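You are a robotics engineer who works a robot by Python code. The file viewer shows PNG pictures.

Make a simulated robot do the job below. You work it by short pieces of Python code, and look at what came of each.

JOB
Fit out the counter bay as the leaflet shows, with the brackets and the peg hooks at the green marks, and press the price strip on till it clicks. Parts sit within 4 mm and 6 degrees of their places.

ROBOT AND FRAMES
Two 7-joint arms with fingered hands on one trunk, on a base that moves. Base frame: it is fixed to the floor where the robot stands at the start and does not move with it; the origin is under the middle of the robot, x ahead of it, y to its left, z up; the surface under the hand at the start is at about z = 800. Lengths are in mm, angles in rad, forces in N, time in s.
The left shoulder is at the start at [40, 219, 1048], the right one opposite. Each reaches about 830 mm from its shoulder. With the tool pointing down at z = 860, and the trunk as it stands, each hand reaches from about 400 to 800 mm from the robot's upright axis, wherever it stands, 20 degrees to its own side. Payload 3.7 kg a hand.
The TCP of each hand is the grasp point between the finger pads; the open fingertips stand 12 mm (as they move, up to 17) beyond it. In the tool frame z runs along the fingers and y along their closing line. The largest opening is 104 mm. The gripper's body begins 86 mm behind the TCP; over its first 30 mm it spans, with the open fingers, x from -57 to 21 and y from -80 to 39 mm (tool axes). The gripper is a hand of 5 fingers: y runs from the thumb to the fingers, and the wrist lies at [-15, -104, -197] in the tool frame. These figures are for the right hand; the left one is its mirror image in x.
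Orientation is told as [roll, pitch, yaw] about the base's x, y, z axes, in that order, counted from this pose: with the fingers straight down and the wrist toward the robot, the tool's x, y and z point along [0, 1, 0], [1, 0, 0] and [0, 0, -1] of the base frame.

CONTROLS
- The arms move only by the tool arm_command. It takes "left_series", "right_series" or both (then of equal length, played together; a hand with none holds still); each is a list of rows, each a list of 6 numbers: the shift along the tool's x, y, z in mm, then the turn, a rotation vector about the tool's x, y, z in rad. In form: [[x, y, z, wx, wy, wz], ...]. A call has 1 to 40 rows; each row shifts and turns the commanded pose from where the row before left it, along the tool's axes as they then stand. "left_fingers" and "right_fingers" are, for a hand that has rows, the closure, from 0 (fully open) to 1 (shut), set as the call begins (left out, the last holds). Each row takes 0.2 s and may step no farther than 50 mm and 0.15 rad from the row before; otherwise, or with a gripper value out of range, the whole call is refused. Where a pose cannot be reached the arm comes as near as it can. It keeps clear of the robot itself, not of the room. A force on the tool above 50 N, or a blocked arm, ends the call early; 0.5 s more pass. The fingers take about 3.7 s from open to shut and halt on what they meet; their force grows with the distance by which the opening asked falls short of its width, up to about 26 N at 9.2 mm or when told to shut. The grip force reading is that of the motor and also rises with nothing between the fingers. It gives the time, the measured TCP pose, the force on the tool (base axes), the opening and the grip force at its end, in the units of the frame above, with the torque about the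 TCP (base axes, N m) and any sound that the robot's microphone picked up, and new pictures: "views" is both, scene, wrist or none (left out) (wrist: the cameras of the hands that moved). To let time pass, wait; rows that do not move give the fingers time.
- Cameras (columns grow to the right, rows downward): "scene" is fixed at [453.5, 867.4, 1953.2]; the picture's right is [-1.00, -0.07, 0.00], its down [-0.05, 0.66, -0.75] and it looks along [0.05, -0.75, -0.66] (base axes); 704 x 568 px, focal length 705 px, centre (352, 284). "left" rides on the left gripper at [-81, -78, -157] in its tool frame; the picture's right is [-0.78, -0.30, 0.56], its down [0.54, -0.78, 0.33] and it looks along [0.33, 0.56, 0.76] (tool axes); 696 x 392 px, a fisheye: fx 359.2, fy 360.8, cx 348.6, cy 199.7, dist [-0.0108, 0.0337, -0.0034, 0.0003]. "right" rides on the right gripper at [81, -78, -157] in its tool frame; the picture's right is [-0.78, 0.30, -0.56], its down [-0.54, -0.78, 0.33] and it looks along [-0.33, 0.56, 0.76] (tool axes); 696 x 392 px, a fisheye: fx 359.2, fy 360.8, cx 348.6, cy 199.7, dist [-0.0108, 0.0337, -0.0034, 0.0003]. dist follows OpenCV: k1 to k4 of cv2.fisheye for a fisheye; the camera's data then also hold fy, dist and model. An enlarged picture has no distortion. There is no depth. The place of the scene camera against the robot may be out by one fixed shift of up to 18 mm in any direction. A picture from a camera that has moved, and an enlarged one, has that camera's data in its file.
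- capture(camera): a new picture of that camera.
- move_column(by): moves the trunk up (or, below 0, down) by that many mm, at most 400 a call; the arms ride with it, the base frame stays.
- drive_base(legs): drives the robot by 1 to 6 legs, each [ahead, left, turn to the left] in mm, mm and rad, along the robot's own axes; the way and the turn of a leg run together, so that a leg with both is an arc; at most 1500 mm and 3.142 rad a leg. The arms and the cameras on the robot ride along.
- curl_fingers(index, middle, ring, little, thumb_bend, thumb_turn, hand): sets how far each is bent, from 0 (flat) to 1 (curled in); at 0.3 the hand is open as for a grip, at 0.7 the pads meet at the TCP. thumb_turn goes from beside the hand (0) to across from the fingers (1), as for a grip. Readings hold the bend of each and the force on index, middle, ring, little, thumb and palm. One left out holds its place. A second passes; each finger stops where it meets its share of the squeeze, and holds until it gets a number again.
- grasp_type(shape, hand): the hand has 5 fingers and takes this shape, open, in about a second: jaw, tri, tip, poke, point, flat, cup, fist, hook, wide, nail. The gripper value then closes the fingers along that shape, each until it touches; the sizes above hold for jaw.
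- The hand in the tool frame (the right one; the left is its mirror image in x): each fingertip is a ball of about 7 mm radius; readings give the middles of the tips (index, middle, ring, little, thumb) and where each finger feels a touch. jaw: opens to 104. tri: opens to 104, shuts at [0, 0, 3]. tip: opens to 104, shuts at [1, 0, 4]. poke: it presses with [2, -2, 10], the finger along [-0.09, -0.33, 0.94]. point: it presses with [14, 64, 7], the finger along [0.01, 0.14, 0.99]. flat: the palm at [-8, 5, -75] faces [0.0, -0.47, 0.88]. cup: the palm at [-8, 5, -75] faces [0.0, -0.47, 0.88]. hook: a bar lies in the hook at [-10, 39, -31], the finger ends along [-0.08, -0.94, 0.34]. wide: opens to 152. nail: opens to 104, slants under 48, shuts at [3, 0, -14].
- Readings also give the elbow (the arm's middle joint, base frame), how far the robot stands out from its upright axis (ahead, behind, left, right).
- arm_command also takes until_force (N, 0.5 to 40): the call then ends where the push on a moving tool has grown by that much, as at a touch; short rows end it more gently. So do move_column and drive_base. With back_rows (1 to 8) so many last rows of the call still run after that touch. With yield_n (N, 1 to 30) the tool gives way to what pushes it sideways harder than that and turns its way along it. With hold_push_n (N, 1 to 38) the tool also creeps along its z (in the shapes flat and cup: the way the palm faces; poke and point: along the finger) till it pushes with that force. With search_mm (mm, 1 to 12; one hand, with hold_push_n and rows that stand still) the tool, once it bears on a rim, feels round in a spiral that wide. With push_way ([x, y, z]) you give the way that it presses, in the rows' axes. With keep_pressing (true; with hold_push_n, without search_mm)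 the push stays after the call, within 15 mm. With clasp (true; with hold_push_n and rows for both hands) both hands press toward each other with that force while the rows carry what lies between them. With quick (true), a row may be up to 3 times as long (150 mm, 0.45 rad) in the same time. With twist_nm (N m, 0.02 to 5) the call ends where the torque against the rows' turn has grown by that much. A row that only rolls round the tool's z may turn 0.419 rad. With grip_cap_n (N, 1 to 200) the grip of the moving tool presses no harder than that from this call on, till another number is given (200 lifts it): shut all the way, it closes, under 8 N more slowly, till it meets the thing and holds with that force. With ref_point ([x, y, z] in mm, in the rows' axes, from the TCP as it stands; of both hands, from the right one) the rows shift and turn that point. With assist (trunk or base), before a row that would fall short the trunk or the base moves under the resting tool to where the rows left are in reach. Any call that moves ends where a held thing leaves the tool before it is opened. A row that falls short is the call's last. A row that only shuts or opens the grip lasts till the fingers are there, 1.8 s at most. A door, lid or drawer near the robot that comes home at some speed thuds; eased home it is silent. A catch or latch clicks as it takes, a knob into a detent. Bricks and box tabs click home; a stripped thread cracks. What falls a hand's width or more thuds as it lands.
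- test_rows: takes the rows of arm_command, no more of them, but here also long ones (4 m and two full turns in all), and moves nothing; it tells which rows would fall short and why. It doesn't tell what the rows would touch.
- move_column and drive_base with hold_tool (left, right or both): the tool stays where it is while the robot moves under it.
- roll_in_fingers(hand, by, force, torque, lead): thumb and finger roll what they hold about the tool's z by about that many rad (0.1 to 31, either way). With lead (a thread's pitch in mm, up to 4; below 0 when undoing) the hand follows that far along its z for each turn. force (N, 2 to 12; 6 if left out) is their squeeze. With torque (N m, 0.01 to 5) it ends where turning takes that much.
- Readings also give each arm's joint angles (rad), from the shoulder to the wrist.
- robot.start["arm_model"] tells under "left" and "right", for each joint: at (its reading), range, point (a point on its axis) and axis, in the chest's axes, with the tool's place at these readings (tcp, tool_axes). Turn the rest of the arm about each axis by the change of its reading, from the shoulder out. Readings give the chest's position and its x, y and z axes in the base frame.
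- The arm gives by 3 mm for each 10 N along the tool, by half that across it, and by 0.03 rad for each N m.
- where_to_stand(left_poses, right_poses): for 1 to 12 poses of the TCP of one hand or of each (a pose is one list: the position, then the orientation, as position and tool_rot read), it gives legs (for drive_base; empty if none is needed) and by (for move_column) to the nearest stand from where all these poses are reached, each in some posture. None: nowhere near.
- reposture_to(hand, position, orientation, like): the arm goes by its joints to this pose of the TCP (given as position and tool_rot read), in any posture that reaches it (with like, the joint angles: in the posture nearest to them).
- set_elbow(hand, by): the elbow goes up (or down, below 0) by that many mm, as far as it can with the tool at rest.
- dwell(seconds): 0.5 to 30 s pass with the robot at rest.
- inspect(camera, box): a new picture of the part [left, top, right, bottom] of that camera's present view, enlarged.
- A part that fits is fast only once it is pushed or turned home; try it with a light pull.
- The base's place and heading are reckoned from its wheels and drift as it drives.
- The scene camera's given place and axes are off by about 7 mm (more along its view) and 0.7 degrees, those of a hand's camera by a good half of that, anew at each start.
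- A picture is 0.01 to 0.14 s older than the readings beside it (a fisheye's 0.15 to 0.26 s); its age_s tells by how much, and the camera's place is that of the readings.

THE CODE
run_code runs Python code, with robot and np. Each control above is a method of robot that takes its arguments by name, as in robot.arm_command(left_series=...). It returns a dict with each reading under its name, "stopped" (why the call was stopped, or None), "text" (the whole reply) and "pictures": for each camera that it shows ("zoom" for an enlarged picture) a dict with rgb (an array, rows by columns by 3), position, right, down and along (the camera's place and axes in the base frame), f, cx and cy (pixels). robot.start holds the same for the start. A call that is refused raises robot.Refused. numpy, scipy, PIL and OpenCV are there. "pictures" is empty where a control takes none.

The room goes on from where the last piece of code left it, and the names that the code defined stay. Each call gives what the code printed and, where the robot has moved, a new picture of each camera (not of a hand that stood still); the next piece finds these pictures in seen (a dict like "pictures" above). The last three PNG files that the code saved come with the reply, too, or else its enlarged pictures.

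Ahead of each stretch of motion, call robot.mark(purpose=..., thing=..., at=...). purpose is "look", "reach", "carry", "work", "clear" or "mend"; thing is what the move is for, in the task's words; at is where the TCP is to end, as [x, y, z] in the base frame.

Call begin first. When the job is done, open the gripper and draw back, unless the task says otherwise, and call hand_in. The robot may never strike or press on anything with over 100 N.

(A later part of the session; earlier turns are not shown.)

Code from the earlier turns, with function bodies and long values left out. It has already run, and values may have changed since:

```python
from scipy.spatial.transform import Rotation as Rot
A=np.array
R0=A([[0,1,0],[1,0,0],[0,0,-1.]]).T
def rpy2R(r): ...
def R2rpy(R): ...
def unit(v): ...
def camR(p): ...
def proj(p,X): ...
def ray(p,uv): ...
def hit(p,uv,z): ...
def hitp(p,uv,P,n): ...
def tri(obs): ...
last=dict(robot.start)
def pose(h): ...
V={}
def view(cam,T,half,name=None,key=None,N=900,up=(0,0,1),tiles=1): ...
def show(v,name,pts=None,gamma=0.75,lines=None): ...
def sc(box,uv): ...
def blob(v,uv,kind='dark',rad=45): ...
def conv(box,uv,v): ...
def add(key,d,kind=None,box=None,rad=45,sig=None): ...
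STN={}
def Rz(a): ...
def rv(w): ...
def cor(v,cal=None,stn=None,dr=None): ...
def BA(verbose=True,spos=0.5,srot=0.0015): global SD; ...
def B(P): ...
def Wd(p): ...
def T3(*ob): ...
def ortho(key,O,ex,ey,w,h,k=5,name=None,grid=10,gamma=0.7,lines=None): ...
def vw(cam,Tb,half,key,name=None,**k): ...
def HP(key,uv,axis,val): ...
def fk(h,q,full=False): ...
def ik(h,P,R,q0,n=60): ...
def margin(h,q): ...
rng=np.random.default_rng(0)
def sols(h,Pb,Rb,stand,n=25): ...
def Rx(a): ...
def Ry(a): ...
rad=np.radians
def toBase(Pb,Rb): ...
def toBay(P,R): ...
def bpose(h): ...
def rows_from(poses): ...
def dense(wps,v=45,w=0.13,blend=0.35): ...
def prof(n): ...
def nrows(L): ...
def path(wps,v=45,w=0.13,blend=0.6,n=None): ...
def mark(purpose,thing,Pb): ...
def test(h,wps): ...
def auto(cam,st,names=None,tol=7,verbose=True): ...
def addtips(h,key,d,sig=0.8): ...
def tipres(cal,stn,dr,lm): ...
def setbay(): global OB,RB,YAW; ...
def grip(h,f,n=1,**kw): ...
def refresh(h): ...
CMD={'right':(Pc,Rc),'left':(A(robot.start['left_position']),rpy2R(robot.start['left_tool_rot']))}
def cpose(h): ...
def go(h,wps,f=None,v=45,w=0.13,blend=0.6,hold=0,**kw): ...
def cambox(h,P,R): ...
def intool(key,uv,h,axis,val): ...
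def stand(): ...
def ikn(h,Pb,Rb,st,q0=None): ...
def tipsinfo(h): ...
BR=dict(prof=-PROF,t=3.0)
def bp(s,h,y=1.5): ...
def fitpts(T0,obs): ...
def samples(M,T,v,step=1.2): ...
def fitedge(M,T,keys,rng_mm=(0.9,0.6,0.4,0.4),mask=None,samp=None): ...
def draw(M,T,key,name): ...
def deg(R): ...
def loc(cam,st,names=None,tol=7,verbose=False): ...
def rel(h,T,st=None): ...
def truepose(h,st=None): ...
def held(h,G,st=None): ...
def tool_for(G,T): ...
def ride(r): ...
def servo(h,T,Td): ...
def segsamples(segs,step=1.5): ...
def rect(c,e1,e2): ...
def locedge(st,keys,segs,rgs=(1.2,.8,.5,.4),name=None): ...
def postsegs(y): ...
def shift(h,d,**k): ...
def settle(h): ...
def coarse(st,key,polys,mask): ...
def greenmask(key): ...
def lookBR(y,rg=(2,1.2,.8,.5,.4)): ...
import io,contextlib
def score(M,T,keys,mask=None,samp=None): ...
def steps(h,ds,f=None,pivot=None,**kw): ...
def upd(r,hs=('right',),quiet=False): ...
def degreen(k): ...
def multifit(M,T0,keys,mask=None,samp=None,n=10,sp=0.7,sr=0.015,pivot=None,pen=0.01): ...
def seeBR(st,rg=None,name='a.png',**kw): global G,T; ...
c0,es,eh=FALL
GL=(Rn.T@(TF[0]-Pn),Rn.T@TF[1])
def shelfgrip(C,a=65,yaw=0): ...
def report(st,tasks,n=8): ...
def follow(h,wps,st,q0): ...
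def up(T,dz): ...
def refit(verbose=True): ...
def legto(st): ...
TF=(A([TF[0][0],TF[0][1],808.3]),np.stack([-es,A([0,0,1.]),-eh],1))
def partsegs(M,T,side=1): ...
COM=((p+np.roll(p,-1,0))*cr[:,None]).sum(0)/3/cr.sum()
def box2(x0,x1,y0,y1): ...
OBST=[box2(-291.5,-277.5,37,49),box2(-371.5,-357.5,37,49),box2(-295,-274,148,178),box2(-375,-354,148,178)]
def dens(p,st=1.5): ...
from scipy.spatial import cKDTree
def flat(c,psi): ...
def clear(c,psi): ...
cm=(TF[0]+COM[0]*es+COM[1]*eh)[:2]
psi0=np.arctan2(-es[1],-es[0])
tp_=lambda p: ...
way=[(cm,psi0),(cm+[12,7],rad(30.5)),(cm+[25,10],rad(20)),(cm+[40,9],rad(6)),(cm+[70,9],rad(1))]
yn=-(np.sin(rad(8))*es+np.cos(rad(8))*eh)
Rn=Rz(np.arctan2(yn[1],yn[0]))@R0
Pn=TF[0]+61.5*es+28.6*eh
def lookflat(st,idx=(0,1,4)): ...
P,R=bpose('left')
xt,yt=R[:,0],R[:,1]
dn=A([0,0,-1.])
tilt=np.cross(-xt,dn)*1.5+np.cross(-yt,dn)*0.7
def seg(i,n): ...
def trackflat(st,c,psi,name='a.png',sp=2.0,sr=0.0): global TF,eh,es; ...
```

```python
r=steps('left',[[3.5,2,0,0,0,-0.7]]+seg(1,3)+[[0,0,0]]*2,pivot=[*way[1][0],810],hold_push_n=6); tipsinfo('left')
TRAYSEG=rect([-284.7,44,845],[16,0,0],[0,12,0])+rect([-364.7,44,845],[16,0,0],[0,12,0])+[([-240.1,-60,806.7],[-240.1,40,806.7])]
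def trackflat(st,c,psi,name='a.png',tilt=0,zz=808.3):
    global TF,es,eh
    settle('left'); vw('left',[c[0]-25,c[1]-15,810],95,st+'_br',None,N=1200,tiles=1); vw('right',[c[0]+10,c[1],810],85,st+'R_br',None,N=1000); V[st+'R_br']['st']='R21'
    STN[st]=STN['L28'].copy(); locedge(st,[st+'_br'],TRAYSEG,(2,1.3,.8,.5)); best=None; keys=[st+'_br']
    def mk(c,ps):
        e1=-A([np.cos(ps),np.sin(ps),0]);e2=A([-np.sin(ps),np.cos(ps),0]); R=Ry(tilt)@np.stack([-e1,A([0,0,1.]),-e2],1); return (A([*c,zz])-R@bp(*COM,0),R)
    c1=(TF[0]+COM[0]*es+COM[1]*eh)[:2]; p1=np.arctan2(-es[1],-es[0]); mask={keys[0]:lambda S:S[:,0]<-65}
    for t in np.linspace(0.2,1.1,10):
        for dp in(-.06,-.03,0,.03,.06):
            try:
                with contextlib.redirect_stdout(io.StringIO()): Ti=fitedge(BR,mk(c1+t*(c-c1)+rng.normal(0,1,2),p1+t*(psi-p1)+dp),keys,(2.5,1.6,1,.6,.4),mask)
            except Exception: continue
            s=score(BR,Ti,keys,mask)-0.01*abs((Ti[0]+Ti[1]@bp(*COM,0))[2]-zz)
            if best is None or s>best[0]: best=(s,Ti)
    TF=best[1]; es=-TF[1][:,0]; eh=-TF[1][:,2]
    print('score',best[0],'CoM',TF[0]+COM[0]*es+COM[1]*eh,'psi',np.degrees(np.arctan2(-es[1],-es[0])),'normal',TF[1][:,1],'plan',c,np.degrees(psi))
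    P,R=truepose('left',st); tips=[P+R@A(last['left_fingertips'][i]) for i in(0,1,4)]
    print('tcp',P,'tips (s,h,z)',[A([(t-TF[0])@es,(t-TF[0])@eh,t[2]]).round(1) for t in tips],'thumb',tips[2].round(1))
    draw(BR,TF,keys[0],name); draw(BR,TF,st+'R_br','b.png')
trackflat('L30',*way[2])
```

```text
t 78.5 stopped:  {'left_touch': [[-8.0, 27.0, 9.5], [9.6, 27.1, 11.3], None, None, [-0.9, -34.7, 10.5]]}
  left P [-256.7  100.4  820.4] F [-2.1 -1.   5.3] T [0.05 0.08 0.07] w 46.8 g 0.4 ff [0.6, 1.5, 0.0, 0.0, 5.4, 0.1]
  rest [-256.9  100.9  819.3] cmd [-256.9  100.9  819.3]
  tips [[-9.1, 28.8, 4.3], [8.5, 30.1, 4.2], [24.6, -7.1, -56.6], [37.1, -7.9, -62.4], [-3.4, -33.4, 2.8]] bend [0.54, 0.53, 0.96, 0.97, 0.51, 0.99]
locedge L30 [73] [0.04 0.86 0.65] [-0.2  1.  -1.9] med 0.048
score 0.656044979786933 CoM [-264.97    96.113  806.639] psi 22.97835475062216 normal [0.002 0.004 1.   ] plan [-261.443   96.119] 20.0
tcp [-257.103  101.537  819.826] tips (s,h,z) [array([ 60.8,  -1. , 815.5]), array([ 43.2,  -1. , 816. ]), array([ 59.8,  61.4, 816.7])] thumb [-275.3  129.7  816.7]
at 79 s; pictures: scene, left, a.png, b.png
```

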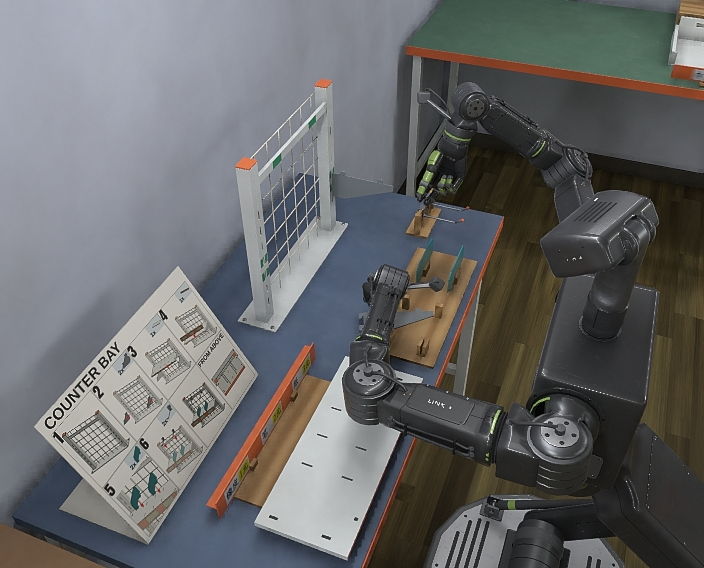

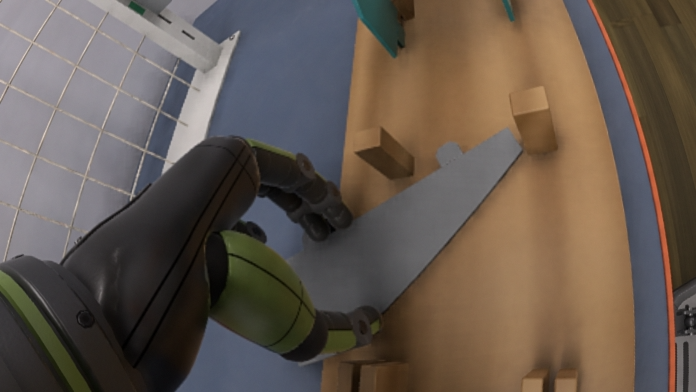

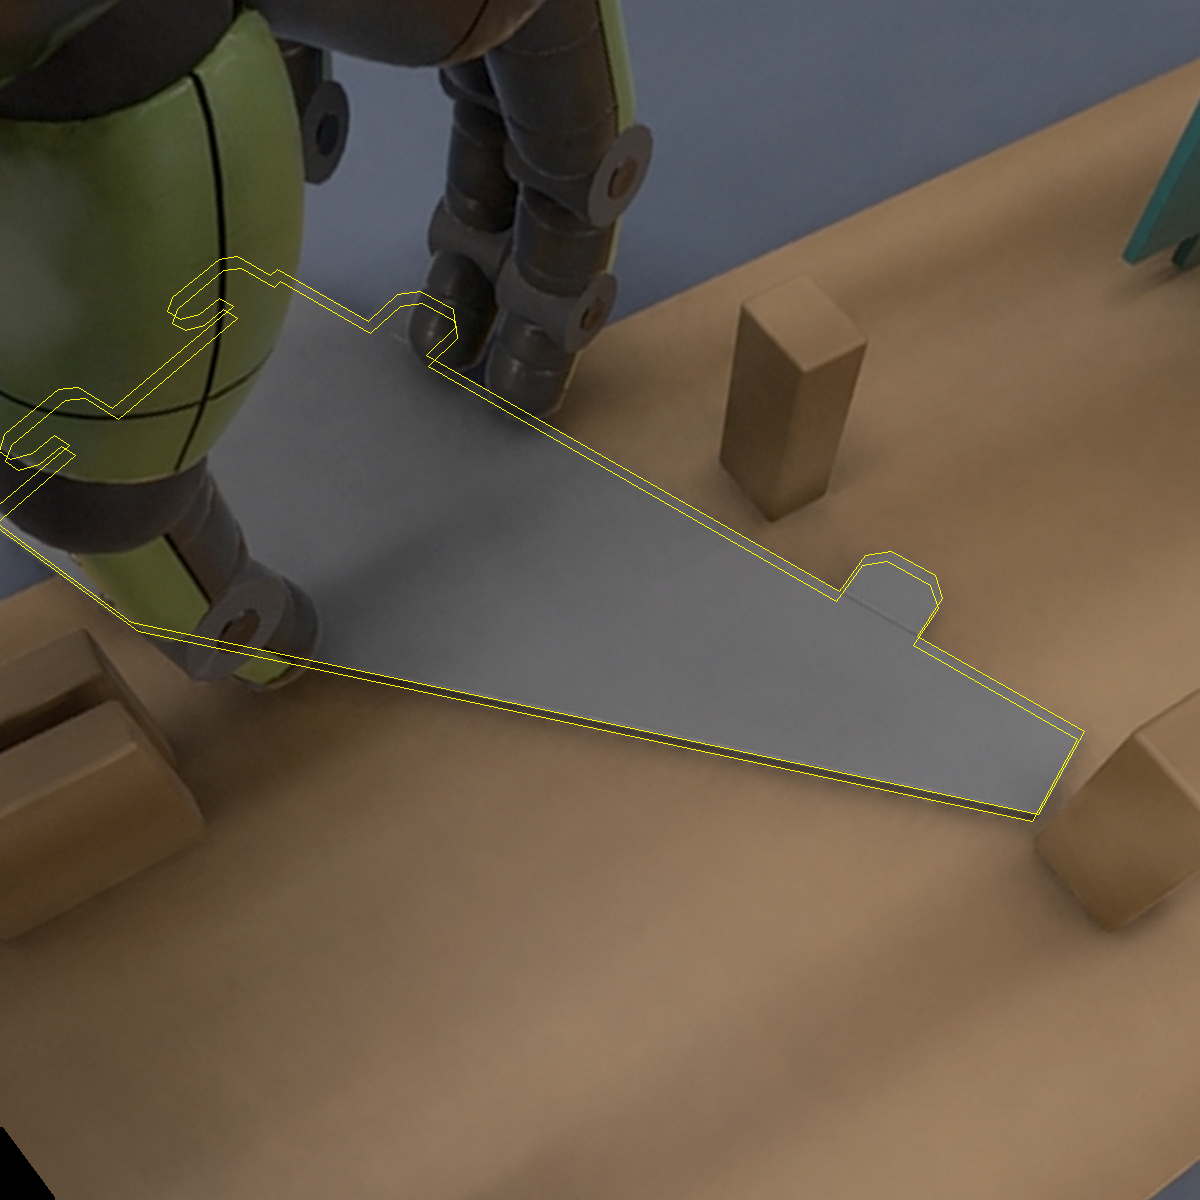

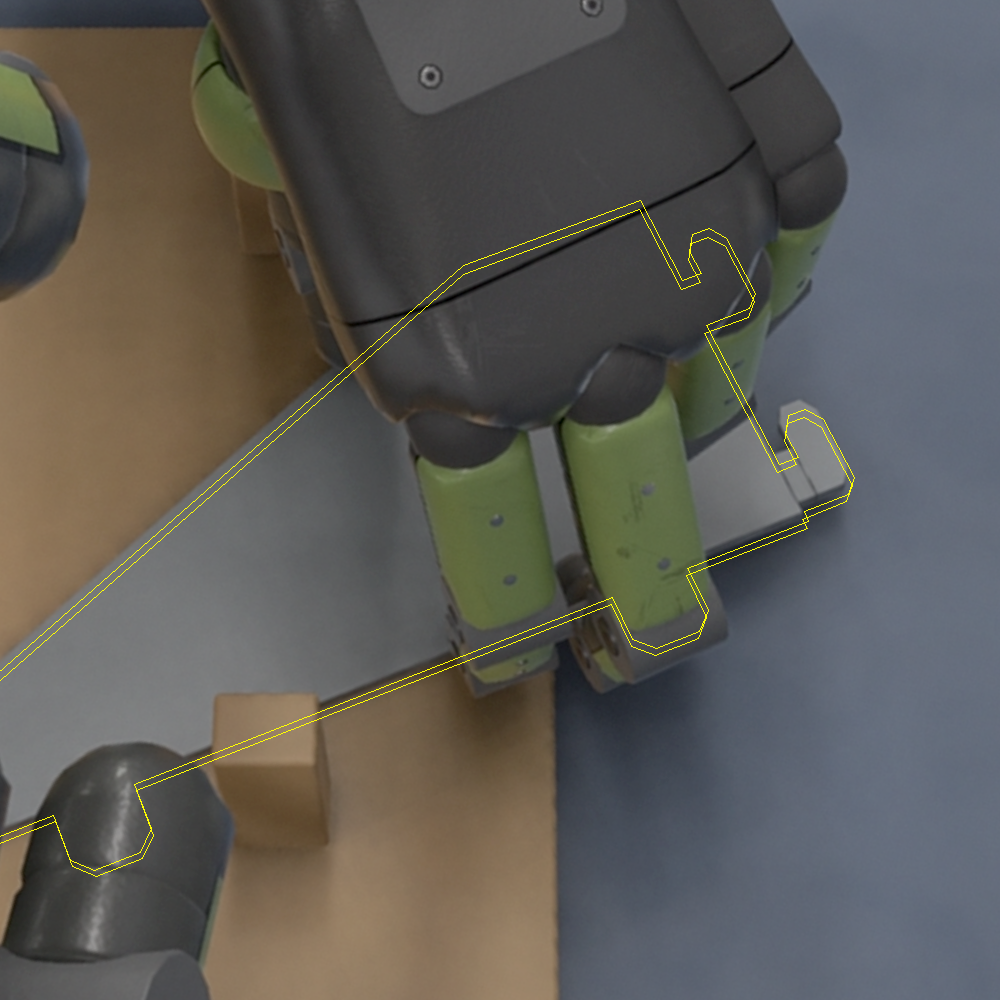

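```python
rows=[[4.5,0,0,0,0,-4.4]]*4+[[7,0.2,0,0,0,-1.2]]*4+[[0,0,0]]*2
r=steps('left',rows,pivot=[-265.5,97.3,810],hold_push_n=5); tipsinfo('left')
TF=(TF[0]+[35,0,0],TF[1]); 
c_=A([-225.,97.5]); es=-A([np.cos(.05),np.sin(.05),0]); eh=A([-np.sin(.05),np.cos(.05),0]); TF=(A([*c_,807])-COM[0]*es-COM[1]*eh,None)
trackflat('L31',A([-218.5,98]),rad(0.6),tilt=rad(3.7),zz=807)
```

```text
t 80.7 stopped:  {'left_touch': [[-9.5, 25.5, 9.9], [10.9, 29.2, 11.6], None, None, [0.0, -33.2, 10.6]]}
  left P [-210.1   98.6  818.3] F [-0.8  0.1  3. ] T [ 0.03 -0.01 -0.01] w 46.4 g 0.6 ff [0.5, 1.3, 0.1, 0.0, 2.5, 0.1]
  rest [-207.2   98.9  817.4] cmd [-207.2   98.9  817.4]
  tips [[-9.1, 28.8, 4.3], [8.5, 30.1, 4.2], [24.6, -7.1, -56.6], [37.1, -7.9, -62.4], [-0.9, -33.2, 2.8]] bend [0.54, 0.52, 0.96, 0.97, 0.52, 1.0]
locedge L31 [62] [-0.54 -0.63 -0.6 ] [-1.5  6.6 -0.4] med 0.067
score 0.6423329586490937 CoM [-218.251   97.405  805.206] psi -1.5185214825841509 normal [ 0.06  -0.01   0.998] plan [-218.5   98. ] 0.6
tcp [-208.814   97.975  816.286] tips (s,h,z) [array([ 60. ,  -2.3, 812. ]), array([ 42.4,  -1.6, 812.4]), array([ 59. ,  60.3, 813.3])] thumb [-212.6  131.   813.3]
at 81 s; pictures: scene, left, a.png, b.png
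```

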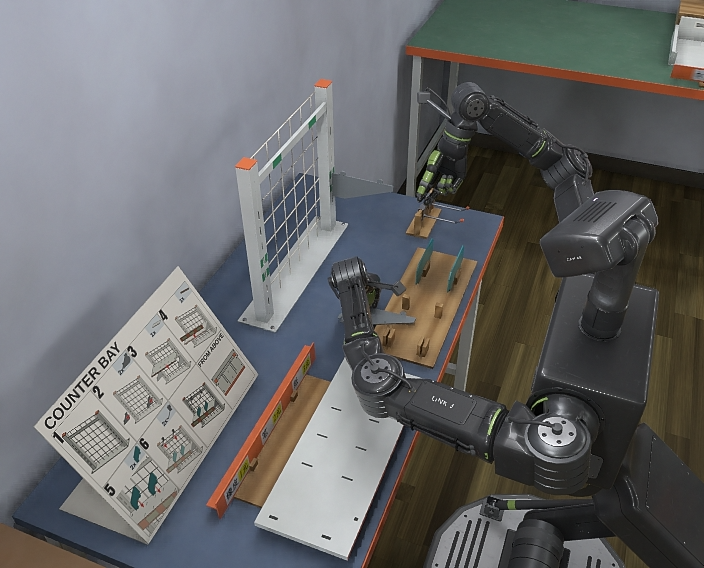

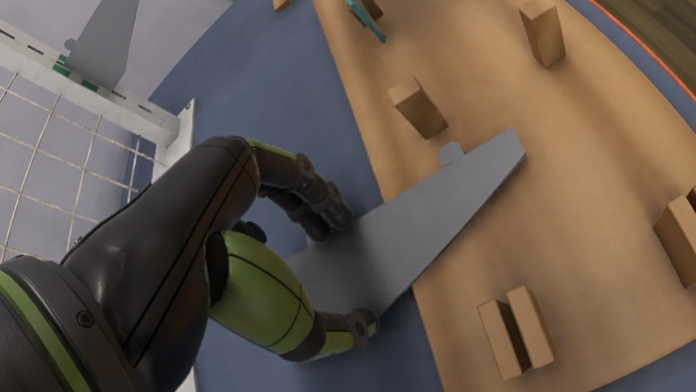

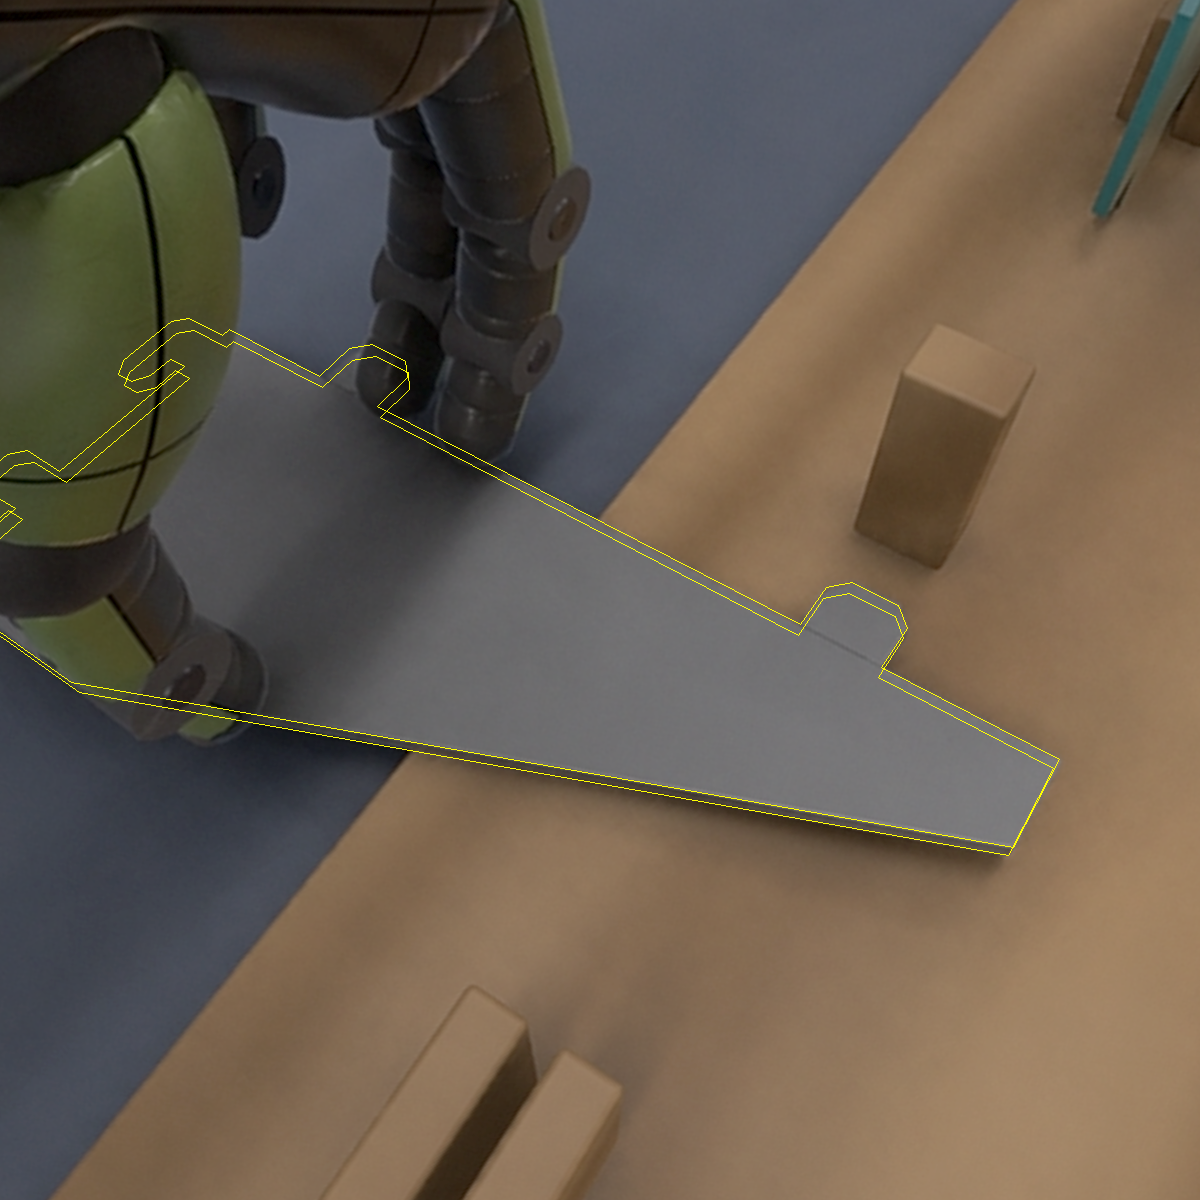

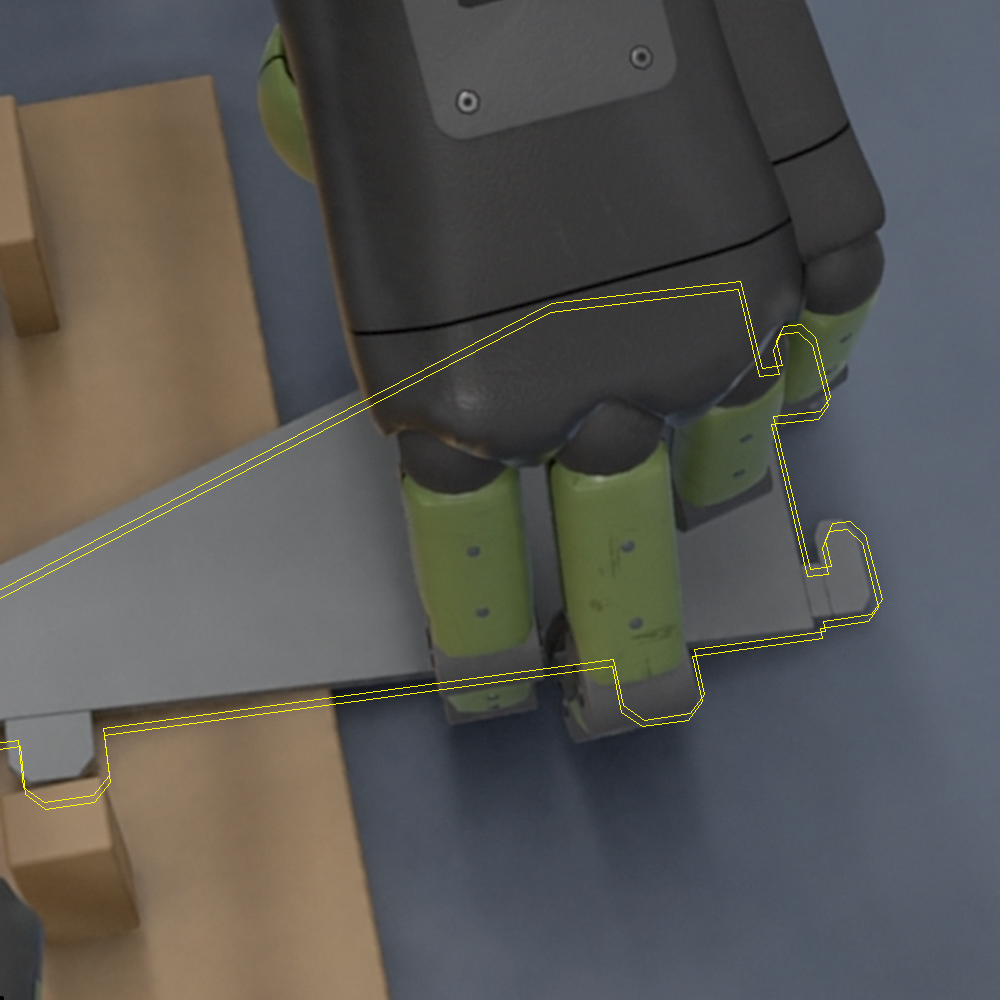

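```python
mark('mend','fallen bracket',[-209,98,813])
steps('left',[[-0.5,0,2],[0,0,0],[0,0,0],[0,0,0]],f=0.345); tipsinfo('left')
steps('left',[[0,0,-2],[0,0,-2]]+[[0,0,0]]*4,hold_push_n=3); tipsinfo('left')
def seeL(st,T0,name='a.png',n=14,sp=1.2,sr=0.02):
    global TL,GL
    settle('left'); k=st+'_br'; vw('left',T0[0]+T0[1]@bp(95,25),85,k,None,N=1100)
    TL=multifit(BR,T0,[k],{k:lambda S:S[:,0]<-68},n=n,sp=sp,sr=sr,pivot=T0[0]+T0[1]@bp(60,28,0),pen=0.004); GL=rel('left',TL,st)
    print('bracket CoM',(TL[0]+TL[1]@bp(*COM,0)).round(1),'axes H',TL[1][:,0],'N',TL[1][:,1])
    print('tips (s,h,N)',[((GL[1].T@(A(last['left_fingertips'][i])-GL[0]))[[0,2,1]]*[-1,-1,1]).round(1) for i in(0,1,4)]); draw(BR,TL,k,name)
seeL('L32',TF)
```

```text
t 81.7 stopped:  
  left P [-209.1   98.7  817.8] F [-0.  -0.2  0.2] T [-0.    0.04  0.01] w 67.8 g 0.0 ff [0.0, 0.1, 0.0, 0.0, 0.0, 0.0]
  rest [-207.1   99.7  816.9] cmd [-207.7   98.9  819.4]
  tips [[-9.1, 41.0, 3.7], [9.3, 40.8, 4.6], [25.3, -6.8, -55.2], [36.6, -8.3, -61.7], [0.3, -43.3, 2.7]] bend [0.44, 0.44, 0.95, 0.96, 0.44, 0.99]
t 83.2 stopped:  {'left_touch': [None, [8.3, 40.4, 10.8], None, None, [-2.2, -44.3, 10.0]]}
  left P [-208.9   98.2  811.4] F [-0.4 -0.   1.9] T [-0.03  0.01 -0.01] w 68.0 g 0.1 ff [0.1, 2.4, 0.0, 0.0, 1.0, 0.0]
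  rest [-208.5   97.2  810.7] cmd [-208.5   97.2  810.7]
  tips [[-9.1, 41.0, 3.7], [7.5, 40.3, 3.3], [25.3, -6.8, -55.2], [36.6, -8.3, -61.7], [0.3, -43.3, 2.7]] bend [0.44, 0.44, 0.95, 0.96, 0.44, 0.99]
score 0.658
bracket CoM [-217.7   97.   806.5] axes H [ 0.997 -0.014 -0.071] N [ 0.071 -0.006  0.997]
tips (s,h,N) [array([ 59. , -14.9,   1.1]), array([ 42.7, -12.5,   3. ]), array([58.3, 70. ,  1.4])]
at 83 s; pictures: scene, left, a.png
```

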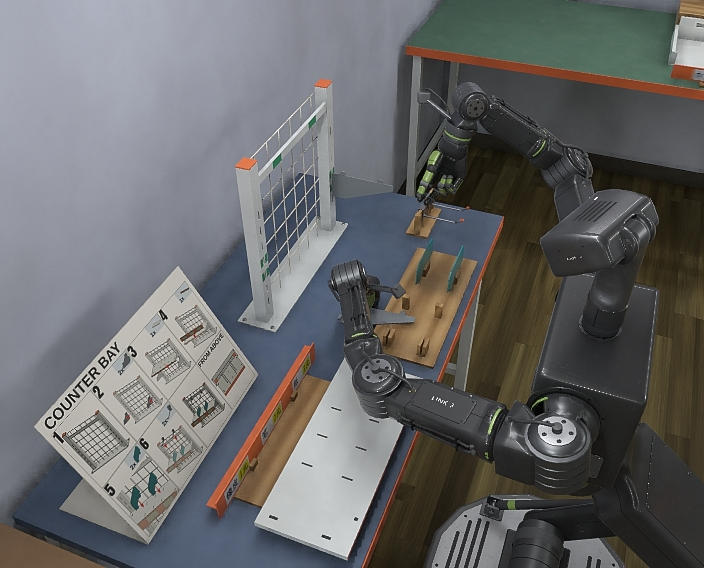

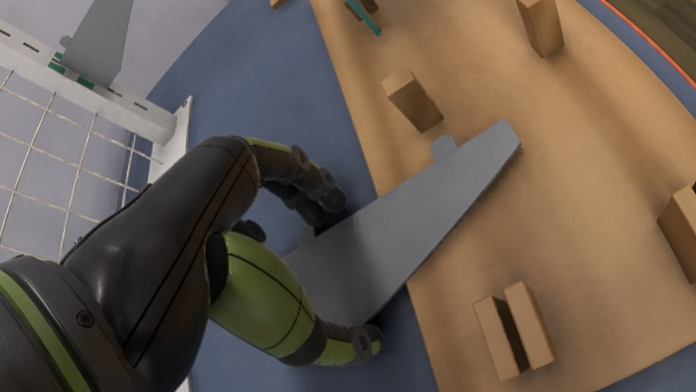

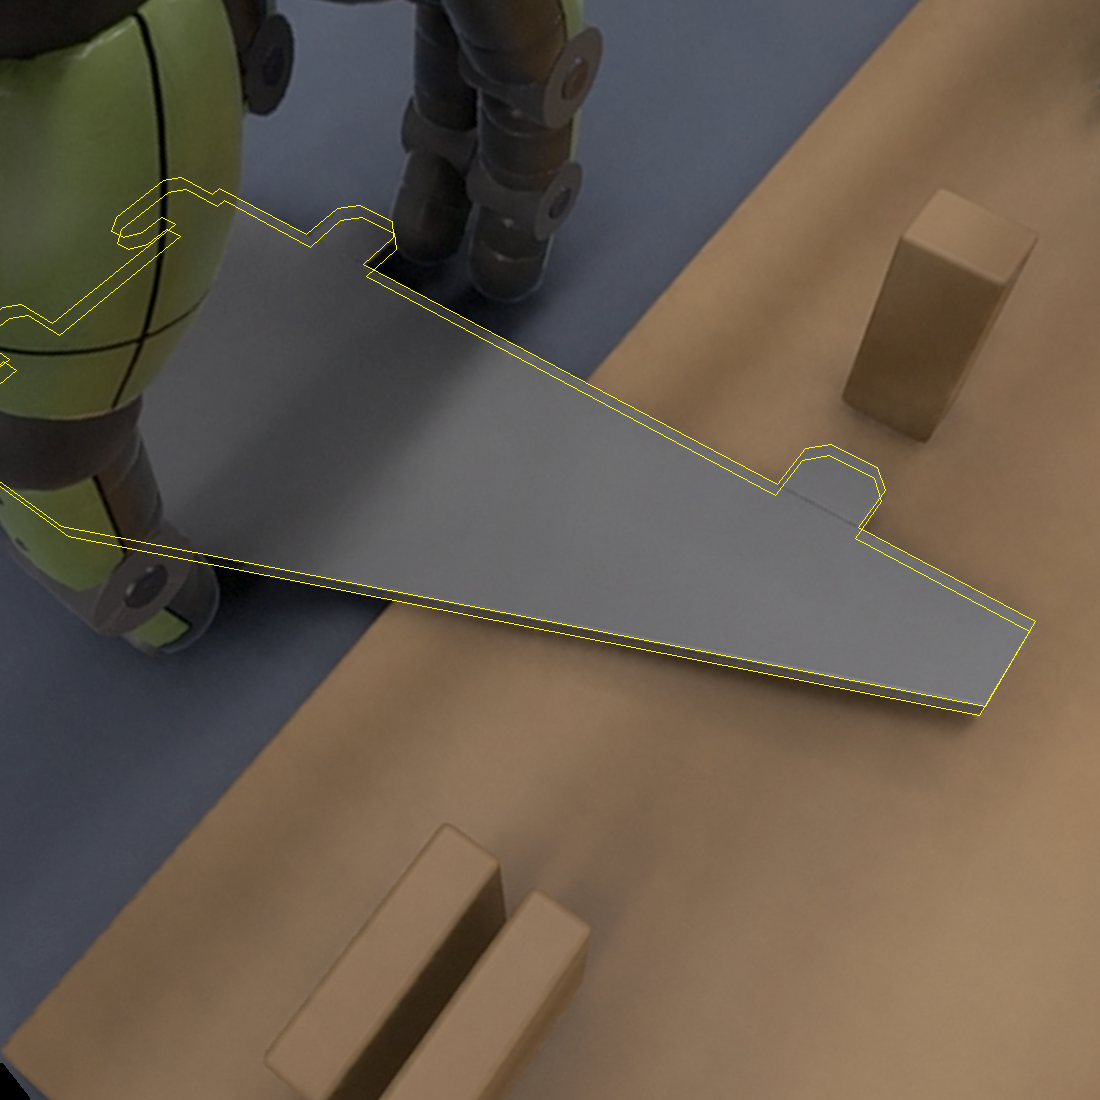

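```python
steps('left',[[-1.2,1.3,0.3],[-1.2,1.2,0]])
steps('left',[[0,0,0]]*4,f=1.0,hold_push_n=2,grip_cap_n=12); tipsinfo('left')
if last['left_finger forces'][4]>7:
    steps('left',[[0,0,3],[0,0,4],[0,0,4],[0,0,3],[0,0,0],[0,0,0]]); tipsinfo('left')
    seeL('L33',(TL[0]+[0,0,12],TL[1]))
```

```text
t 84.2 stopped:  {'left_touch': [None, [7.9, 40.6, 9.4], None, None, [-4.1, -46.0, 11.0]]}
  left P [-209.9  102.   811.5] F [ 0.6 -1.2  1.9] T [-0.05 -0.01 -0.02] w 67.1 g 0.0 ff [0.0, 1.1, 0.0, 0.1, 0.4, 0.1]
  rest [-210.1  100.9  810.4] cmd [-210.9   99.7  811. ]
t 86.1 stopped:  {'left_touch': [[-7.9, 27.9, 4.8], [9.7, 28.8, 5.0], None, None, [1.5, -31.7, 4.4]]}
  left P [-210.2  101.4  811.8] F [-0.  -0.1  2.2] T [-0.02  0.03  0.  ] w 53.7 g 12.1 ff [5.9, 5.6, 0.1, 0.1, 11.4, 0.0]
  rest [-209.4  101.9  811.8] cmd [-209.4  101.9  811.8]
  tips [[-7.9, 31.5, 3.7], [9.0, 33.8, 4.6], [24.2, -6.5, -63.7], [37.4, -6.5, -68.7], [0.4, -36.5, 3.4]] bend [0.51, 0.49, 1.0, 1.0, 0.49, 1.0]
t 87.4 stopped: stopped in row 5 (left hand): the held thing left the tool; the commanded pose is now the measured one 
  left P [-208.9  100.6  825.7] F [ 0.8  0.6 -0.5] T [0.01 0.   0.01] w 22.6 g 0.1 ff [0.0, 0.1, 0.1, 0.0, 0.1, 0.0]
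  rest [-208.7  100.7  824.3] cmd [-210.1  101.3  825.1]
  tips [[-8.6, 18.1, 4.5], [9.1, 19.4, 3.0], [24.7, -7.3, -58.2], [36.3, -8.4, -64.3], [0.4, -16.1, 2.0]] bend [0.62, 0.62, 0.97, 0.98, 0.62, 1.0]
score 0.159
bracket CoM [-218.1   90.7  816. ] axes H [ 0.998 -0.014 -0.054] N [0.056 0.178 0.982]
tips (s,h,N) [array([60.9, 17.2,  2.2]), array([43.3, 17.3,  5.1]), array([55.7, 51.1, 11.3])]
at 88 s; pictures: scene, left, a.png
```

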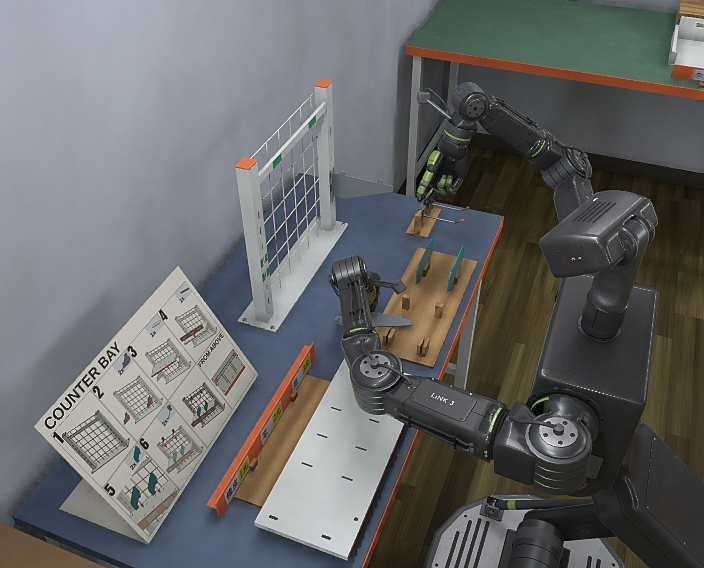

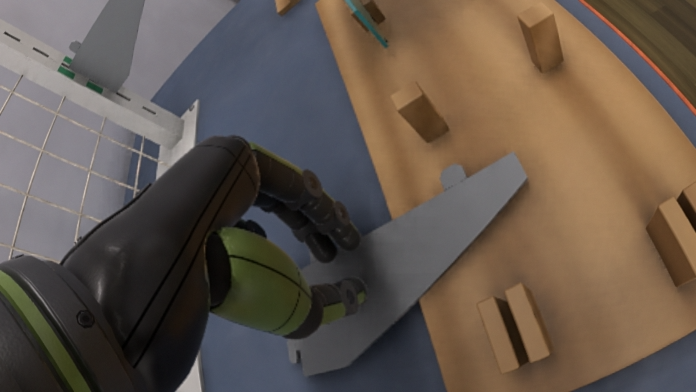

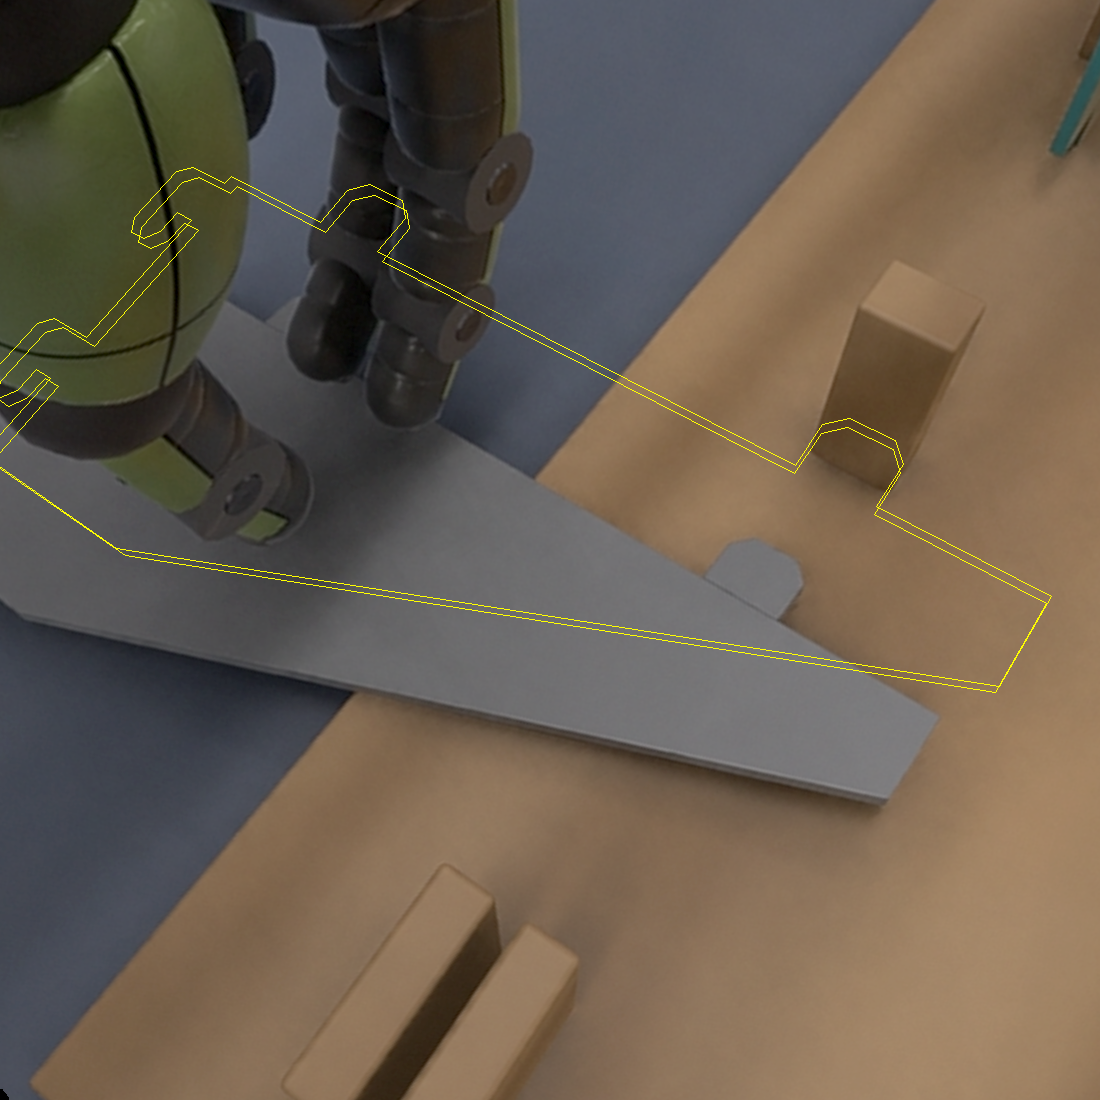

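```python
refresh('left')
e1=A([-1.,0,0]);e2=A([0,1.,0]); Rf=Ry(rad(3.5))@np.stack([-e1,A([0,0,1.]),-e2],1)
T0=fitpts((A([-210,100,806.])-Rf@bp(*COM,0),Rf),[('L33_br',bp(165,0),(938,716)),('L33_br',bp(165,16),(889,798)),('L33_br',bp(137,0),(779,620)),('L33_br',bp(123,0),(706,577)),('L33_br',bp(35,70),(22,612)),('L33_br',bp(126,-11.5),(752,538)),('L33_br',bp(23,0),(264,322))])
seeL('L34',T0)
vw('right',[-200,100,810],90,'R34_br',None,N=1000); V['R34_br']['st']='R21'; settle('right'); draw(BR,TL,'R34_br','b.png')
print('tray edge',HP('L33_br',(537,478),'z',806.7),HP('L33_br',(356,694),'z',806.7),'corner',HP('L33_br',(30,1083),'z',806.7))
print(bpose('left')[0],deg(bpose('left')[1]@R0.T))
```

```text
pt res [1.4 0.8 1.5 2.5 0.1 4.1 0.5]
score 0.655
bracket CoM [-212.9  108.3  806.2] axes H [ 0.998 -0.032 -0.06 ] N [ 0.06  -0.007  0.998]
tips (s,h,N) [array([65.9,  0.1, 13.4]), array([48.4,  1. , 16.4]), array([61.5, 35.2, 16.1])]
tray edge [-238.376   80.704  806.7  ] [-238.44   130.399  806.7  ] corner [-238.524  198.571  806.7  ]
[-208.79   100.725  824.293] [  0.97  -1.13 -84.73]
at 88 s; pictures: a.png, b.png
```

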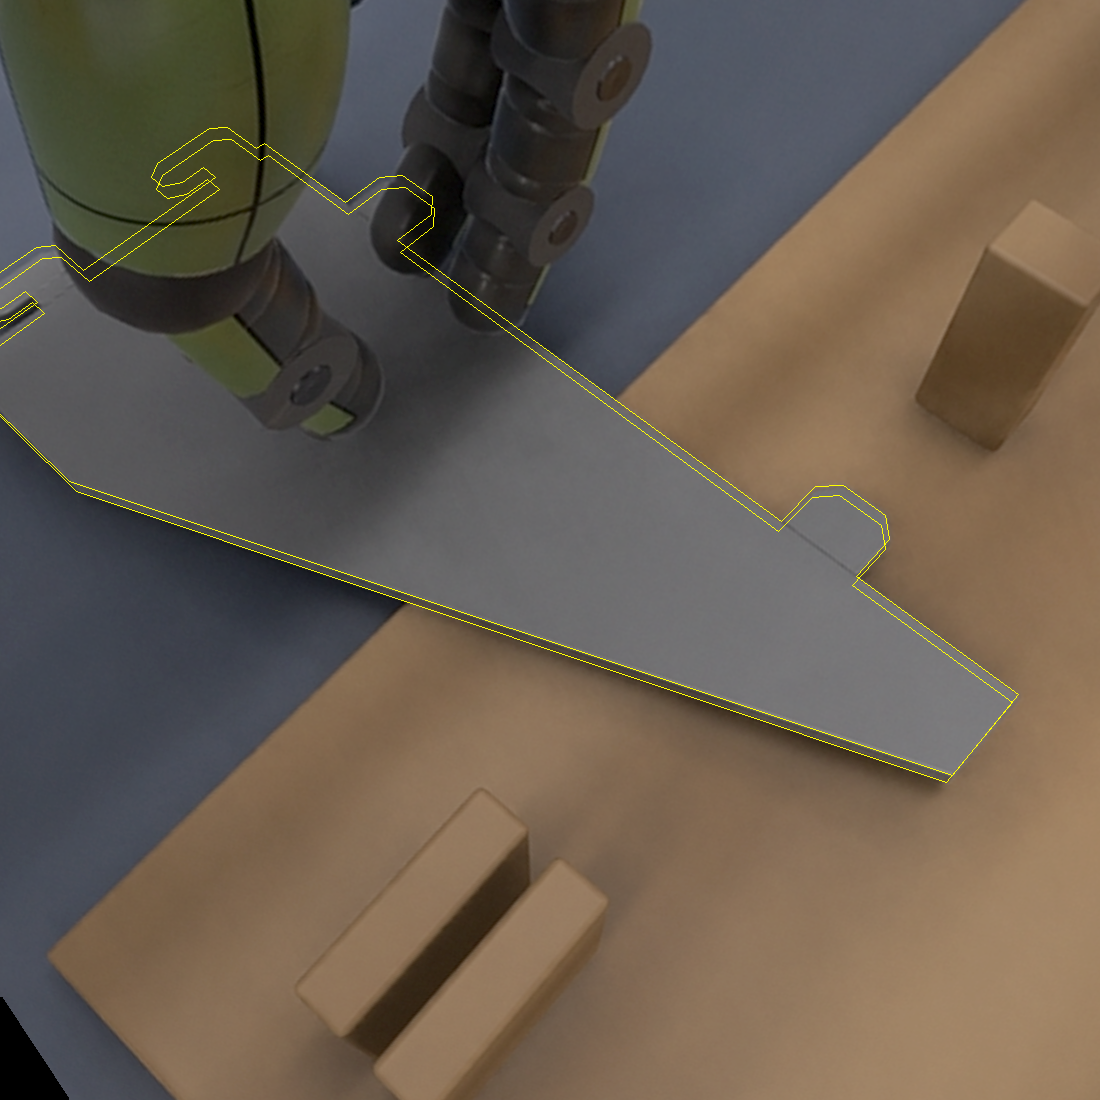

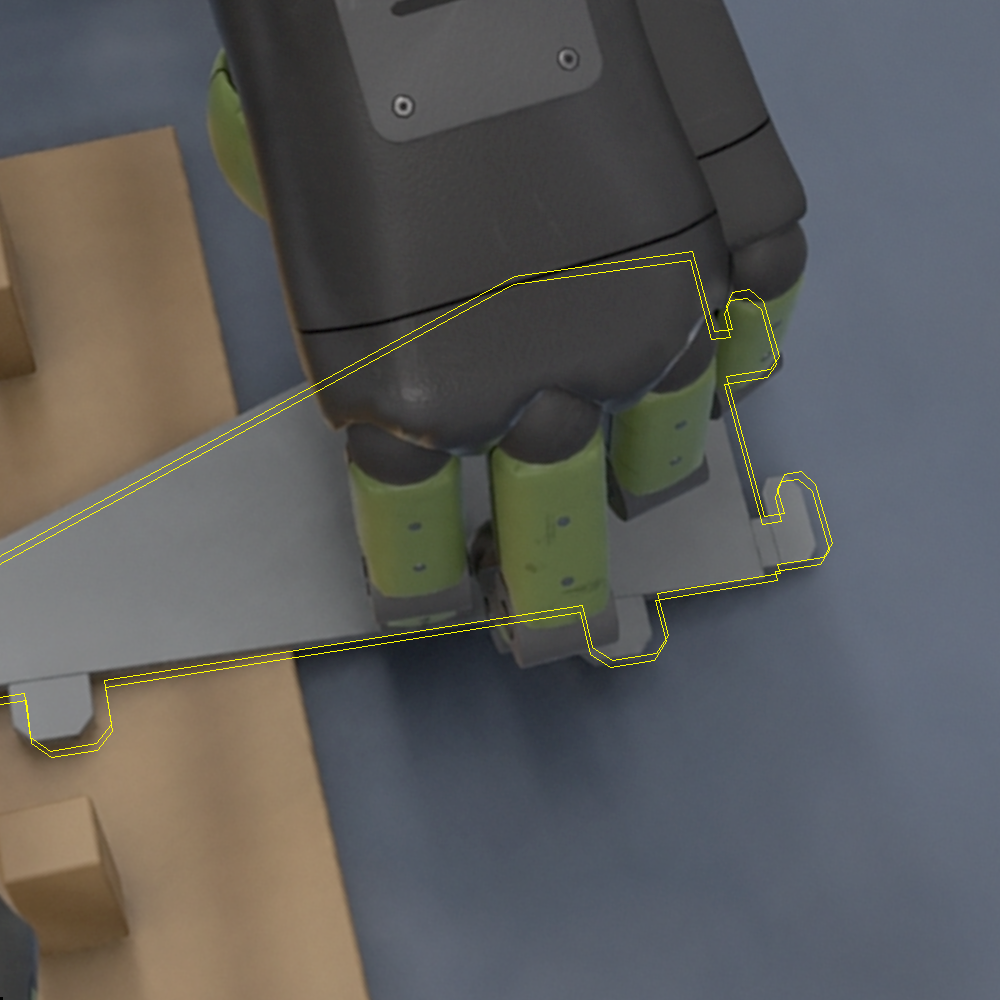

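```python
def go2(wl,wr,fl=None,fr=None,v=45,w=0.13,blend=0.6,hold=0,**kw):
    W={'left':[cpose('left')]+list(wl),'right':[cpose('right')]+list(wr)}
    n=max(nrows(dense(W[h],v,w,blend)[0][-1]) for h in W); a={}
    for h,f in(('left',fl),('right',fr)):
        a[h+'_series']=rows_from(path(W[h],v,w,blend,n))+[[0.]*6]*hold
        if f is not None: a[h+'_fingers']=f
    r=upd(robot.arm_command(**a,**kw),('left','right'))
    for h in W:
        P,R=refresh(h); CMD[h]=toBase(*W[h][-1]) if not r['stopped'] else pose(h)
        print('  ',h,'rows',n,'rest',P.round(1),'err',(P-A(W[h][-1][0])).round(1),(Rot.from_matrix(R@W[h][-1][1].T).as_rotvec()*1000).round(0))
    return r
Rr=Rz(-np.pi/2)@Rx(rad(12))@R0; GR=(Rr.T@-A([-82,-1.6,-16]),Rr.T)
RH=Rx(rad(60)); TH=(A([-232,36,897.])-RH@bp(*COM,0),RH)
rh=tool_for(GR,TH); print(rh[0]); test('right',[rh])
yaw=np.arctan2(TL[1][1,0],TL[1][0,0]); Rg=Rz(yaw+rad(-90+8.5))@R0
Rg=rv(rad(np.cross(-Rg[:,0],[0,0,-1])*1.0+np.cross(-Rg[:,1],[0,0,-1])*1.2))@Rg
Pg=TL[0]+TL[1]@bp(57.5,30.5,0); Pg[2]=822
mark('mend','fallen bracket',[*Pg[:2],811])
go2([servo('left',bpose('left'),(Pg,Rg))],[(rh[0]+[0,-25,25],rh[1]),rh],fl=0.335,fr=0.68,v=35); print(last['right_joint angles'])
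steps('left',[[0,0,-4],[0,0,-4],[0,0,-1]]+[[0,0,0]]*3,hold_push_n=3); tipsinfo('left')
seeL('L35',TL); settle('right')
vw('right',[-210,100,815],80,'R35_br',None,N=1000); draw(BR,TL,'R35_br','b.png')
```

```text
[-250.699   26.106  900.865]
every row is in reach
right fingertips at the last pose, as now bent (base frame): [[453.0, -410.0, 881.0], [438.0, -402.0, 879.0], [401.0, -423.0, 933.0], [389.0, -422.0, 935.0], [452.0, -383.0, 923.0]]
t 90.0 stopped:  
  left P [-208.1  112.1  821.6] F [-0.2  0.5 -0.6] T [0.02 0.05 0.01] w 67.2 g 0.1 ff [0.0, 0.0, 0.0, 0.0, 0.0, 0.1]
  right P [-248.7   27.4  904. ] F [0.6 0.8 0.8] T [-0.04 -0.01  0.02] w 33.0 g 0.1 ff [0.0, 0.0, 0.0, 0.1, 0.0, 0.0]
   left rows 8 rest [-206.7  110.9  820.5] err [ 1.6 -1.7 -2.3] [0. 2. 4.]
   right rows 8 rest [-251.    26.1  901.6] err [-0.3  0.   0.7] [3. 3. 4.]
[1.585, 1.274, -1.464, 1.81, 1.855, -1.344, 2.248]
t 91.7 stopped:  {'left_touch': [None, None, None, None, [-3.7, -47.9, 12.2]]}
  left P [-207.2  110.9  812.4] F [-0.4 -0.5  3.6] T [0.2  0.07 0.04] w 72.1 g 0.2 ff [0.0, 0.1, 0.1, 0.1, 4.2, 0.1]
  rest [-206.6  111.8  810.4] cmd [-206.6  111.8  810.4]
  tips [[-7.6, 41.1, 3.9], [9.1, 41.5, 4.0], [24.6, -6.9, -54.8], [36.2, -8.4, -62.6], [0.9, -43.1, 3.8]] bend [0.44, 0.44, 0.95, 0.96, 0.41, 0.99]
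score 0.663
bracket CoM [-211.9  108.5  805.6] axes H [ 0.998 -0.012 -0.067] N [ 0.067 -0.005  0.998]
tips (s,h,N) [array([ 60.3, -11.9,   1.8]), array([ 43.8, -10.2,   3.1]), array([62.6, 72.6,  0.1])]
at 92 s; pictures: scene, right, left, a.png, b.png
```

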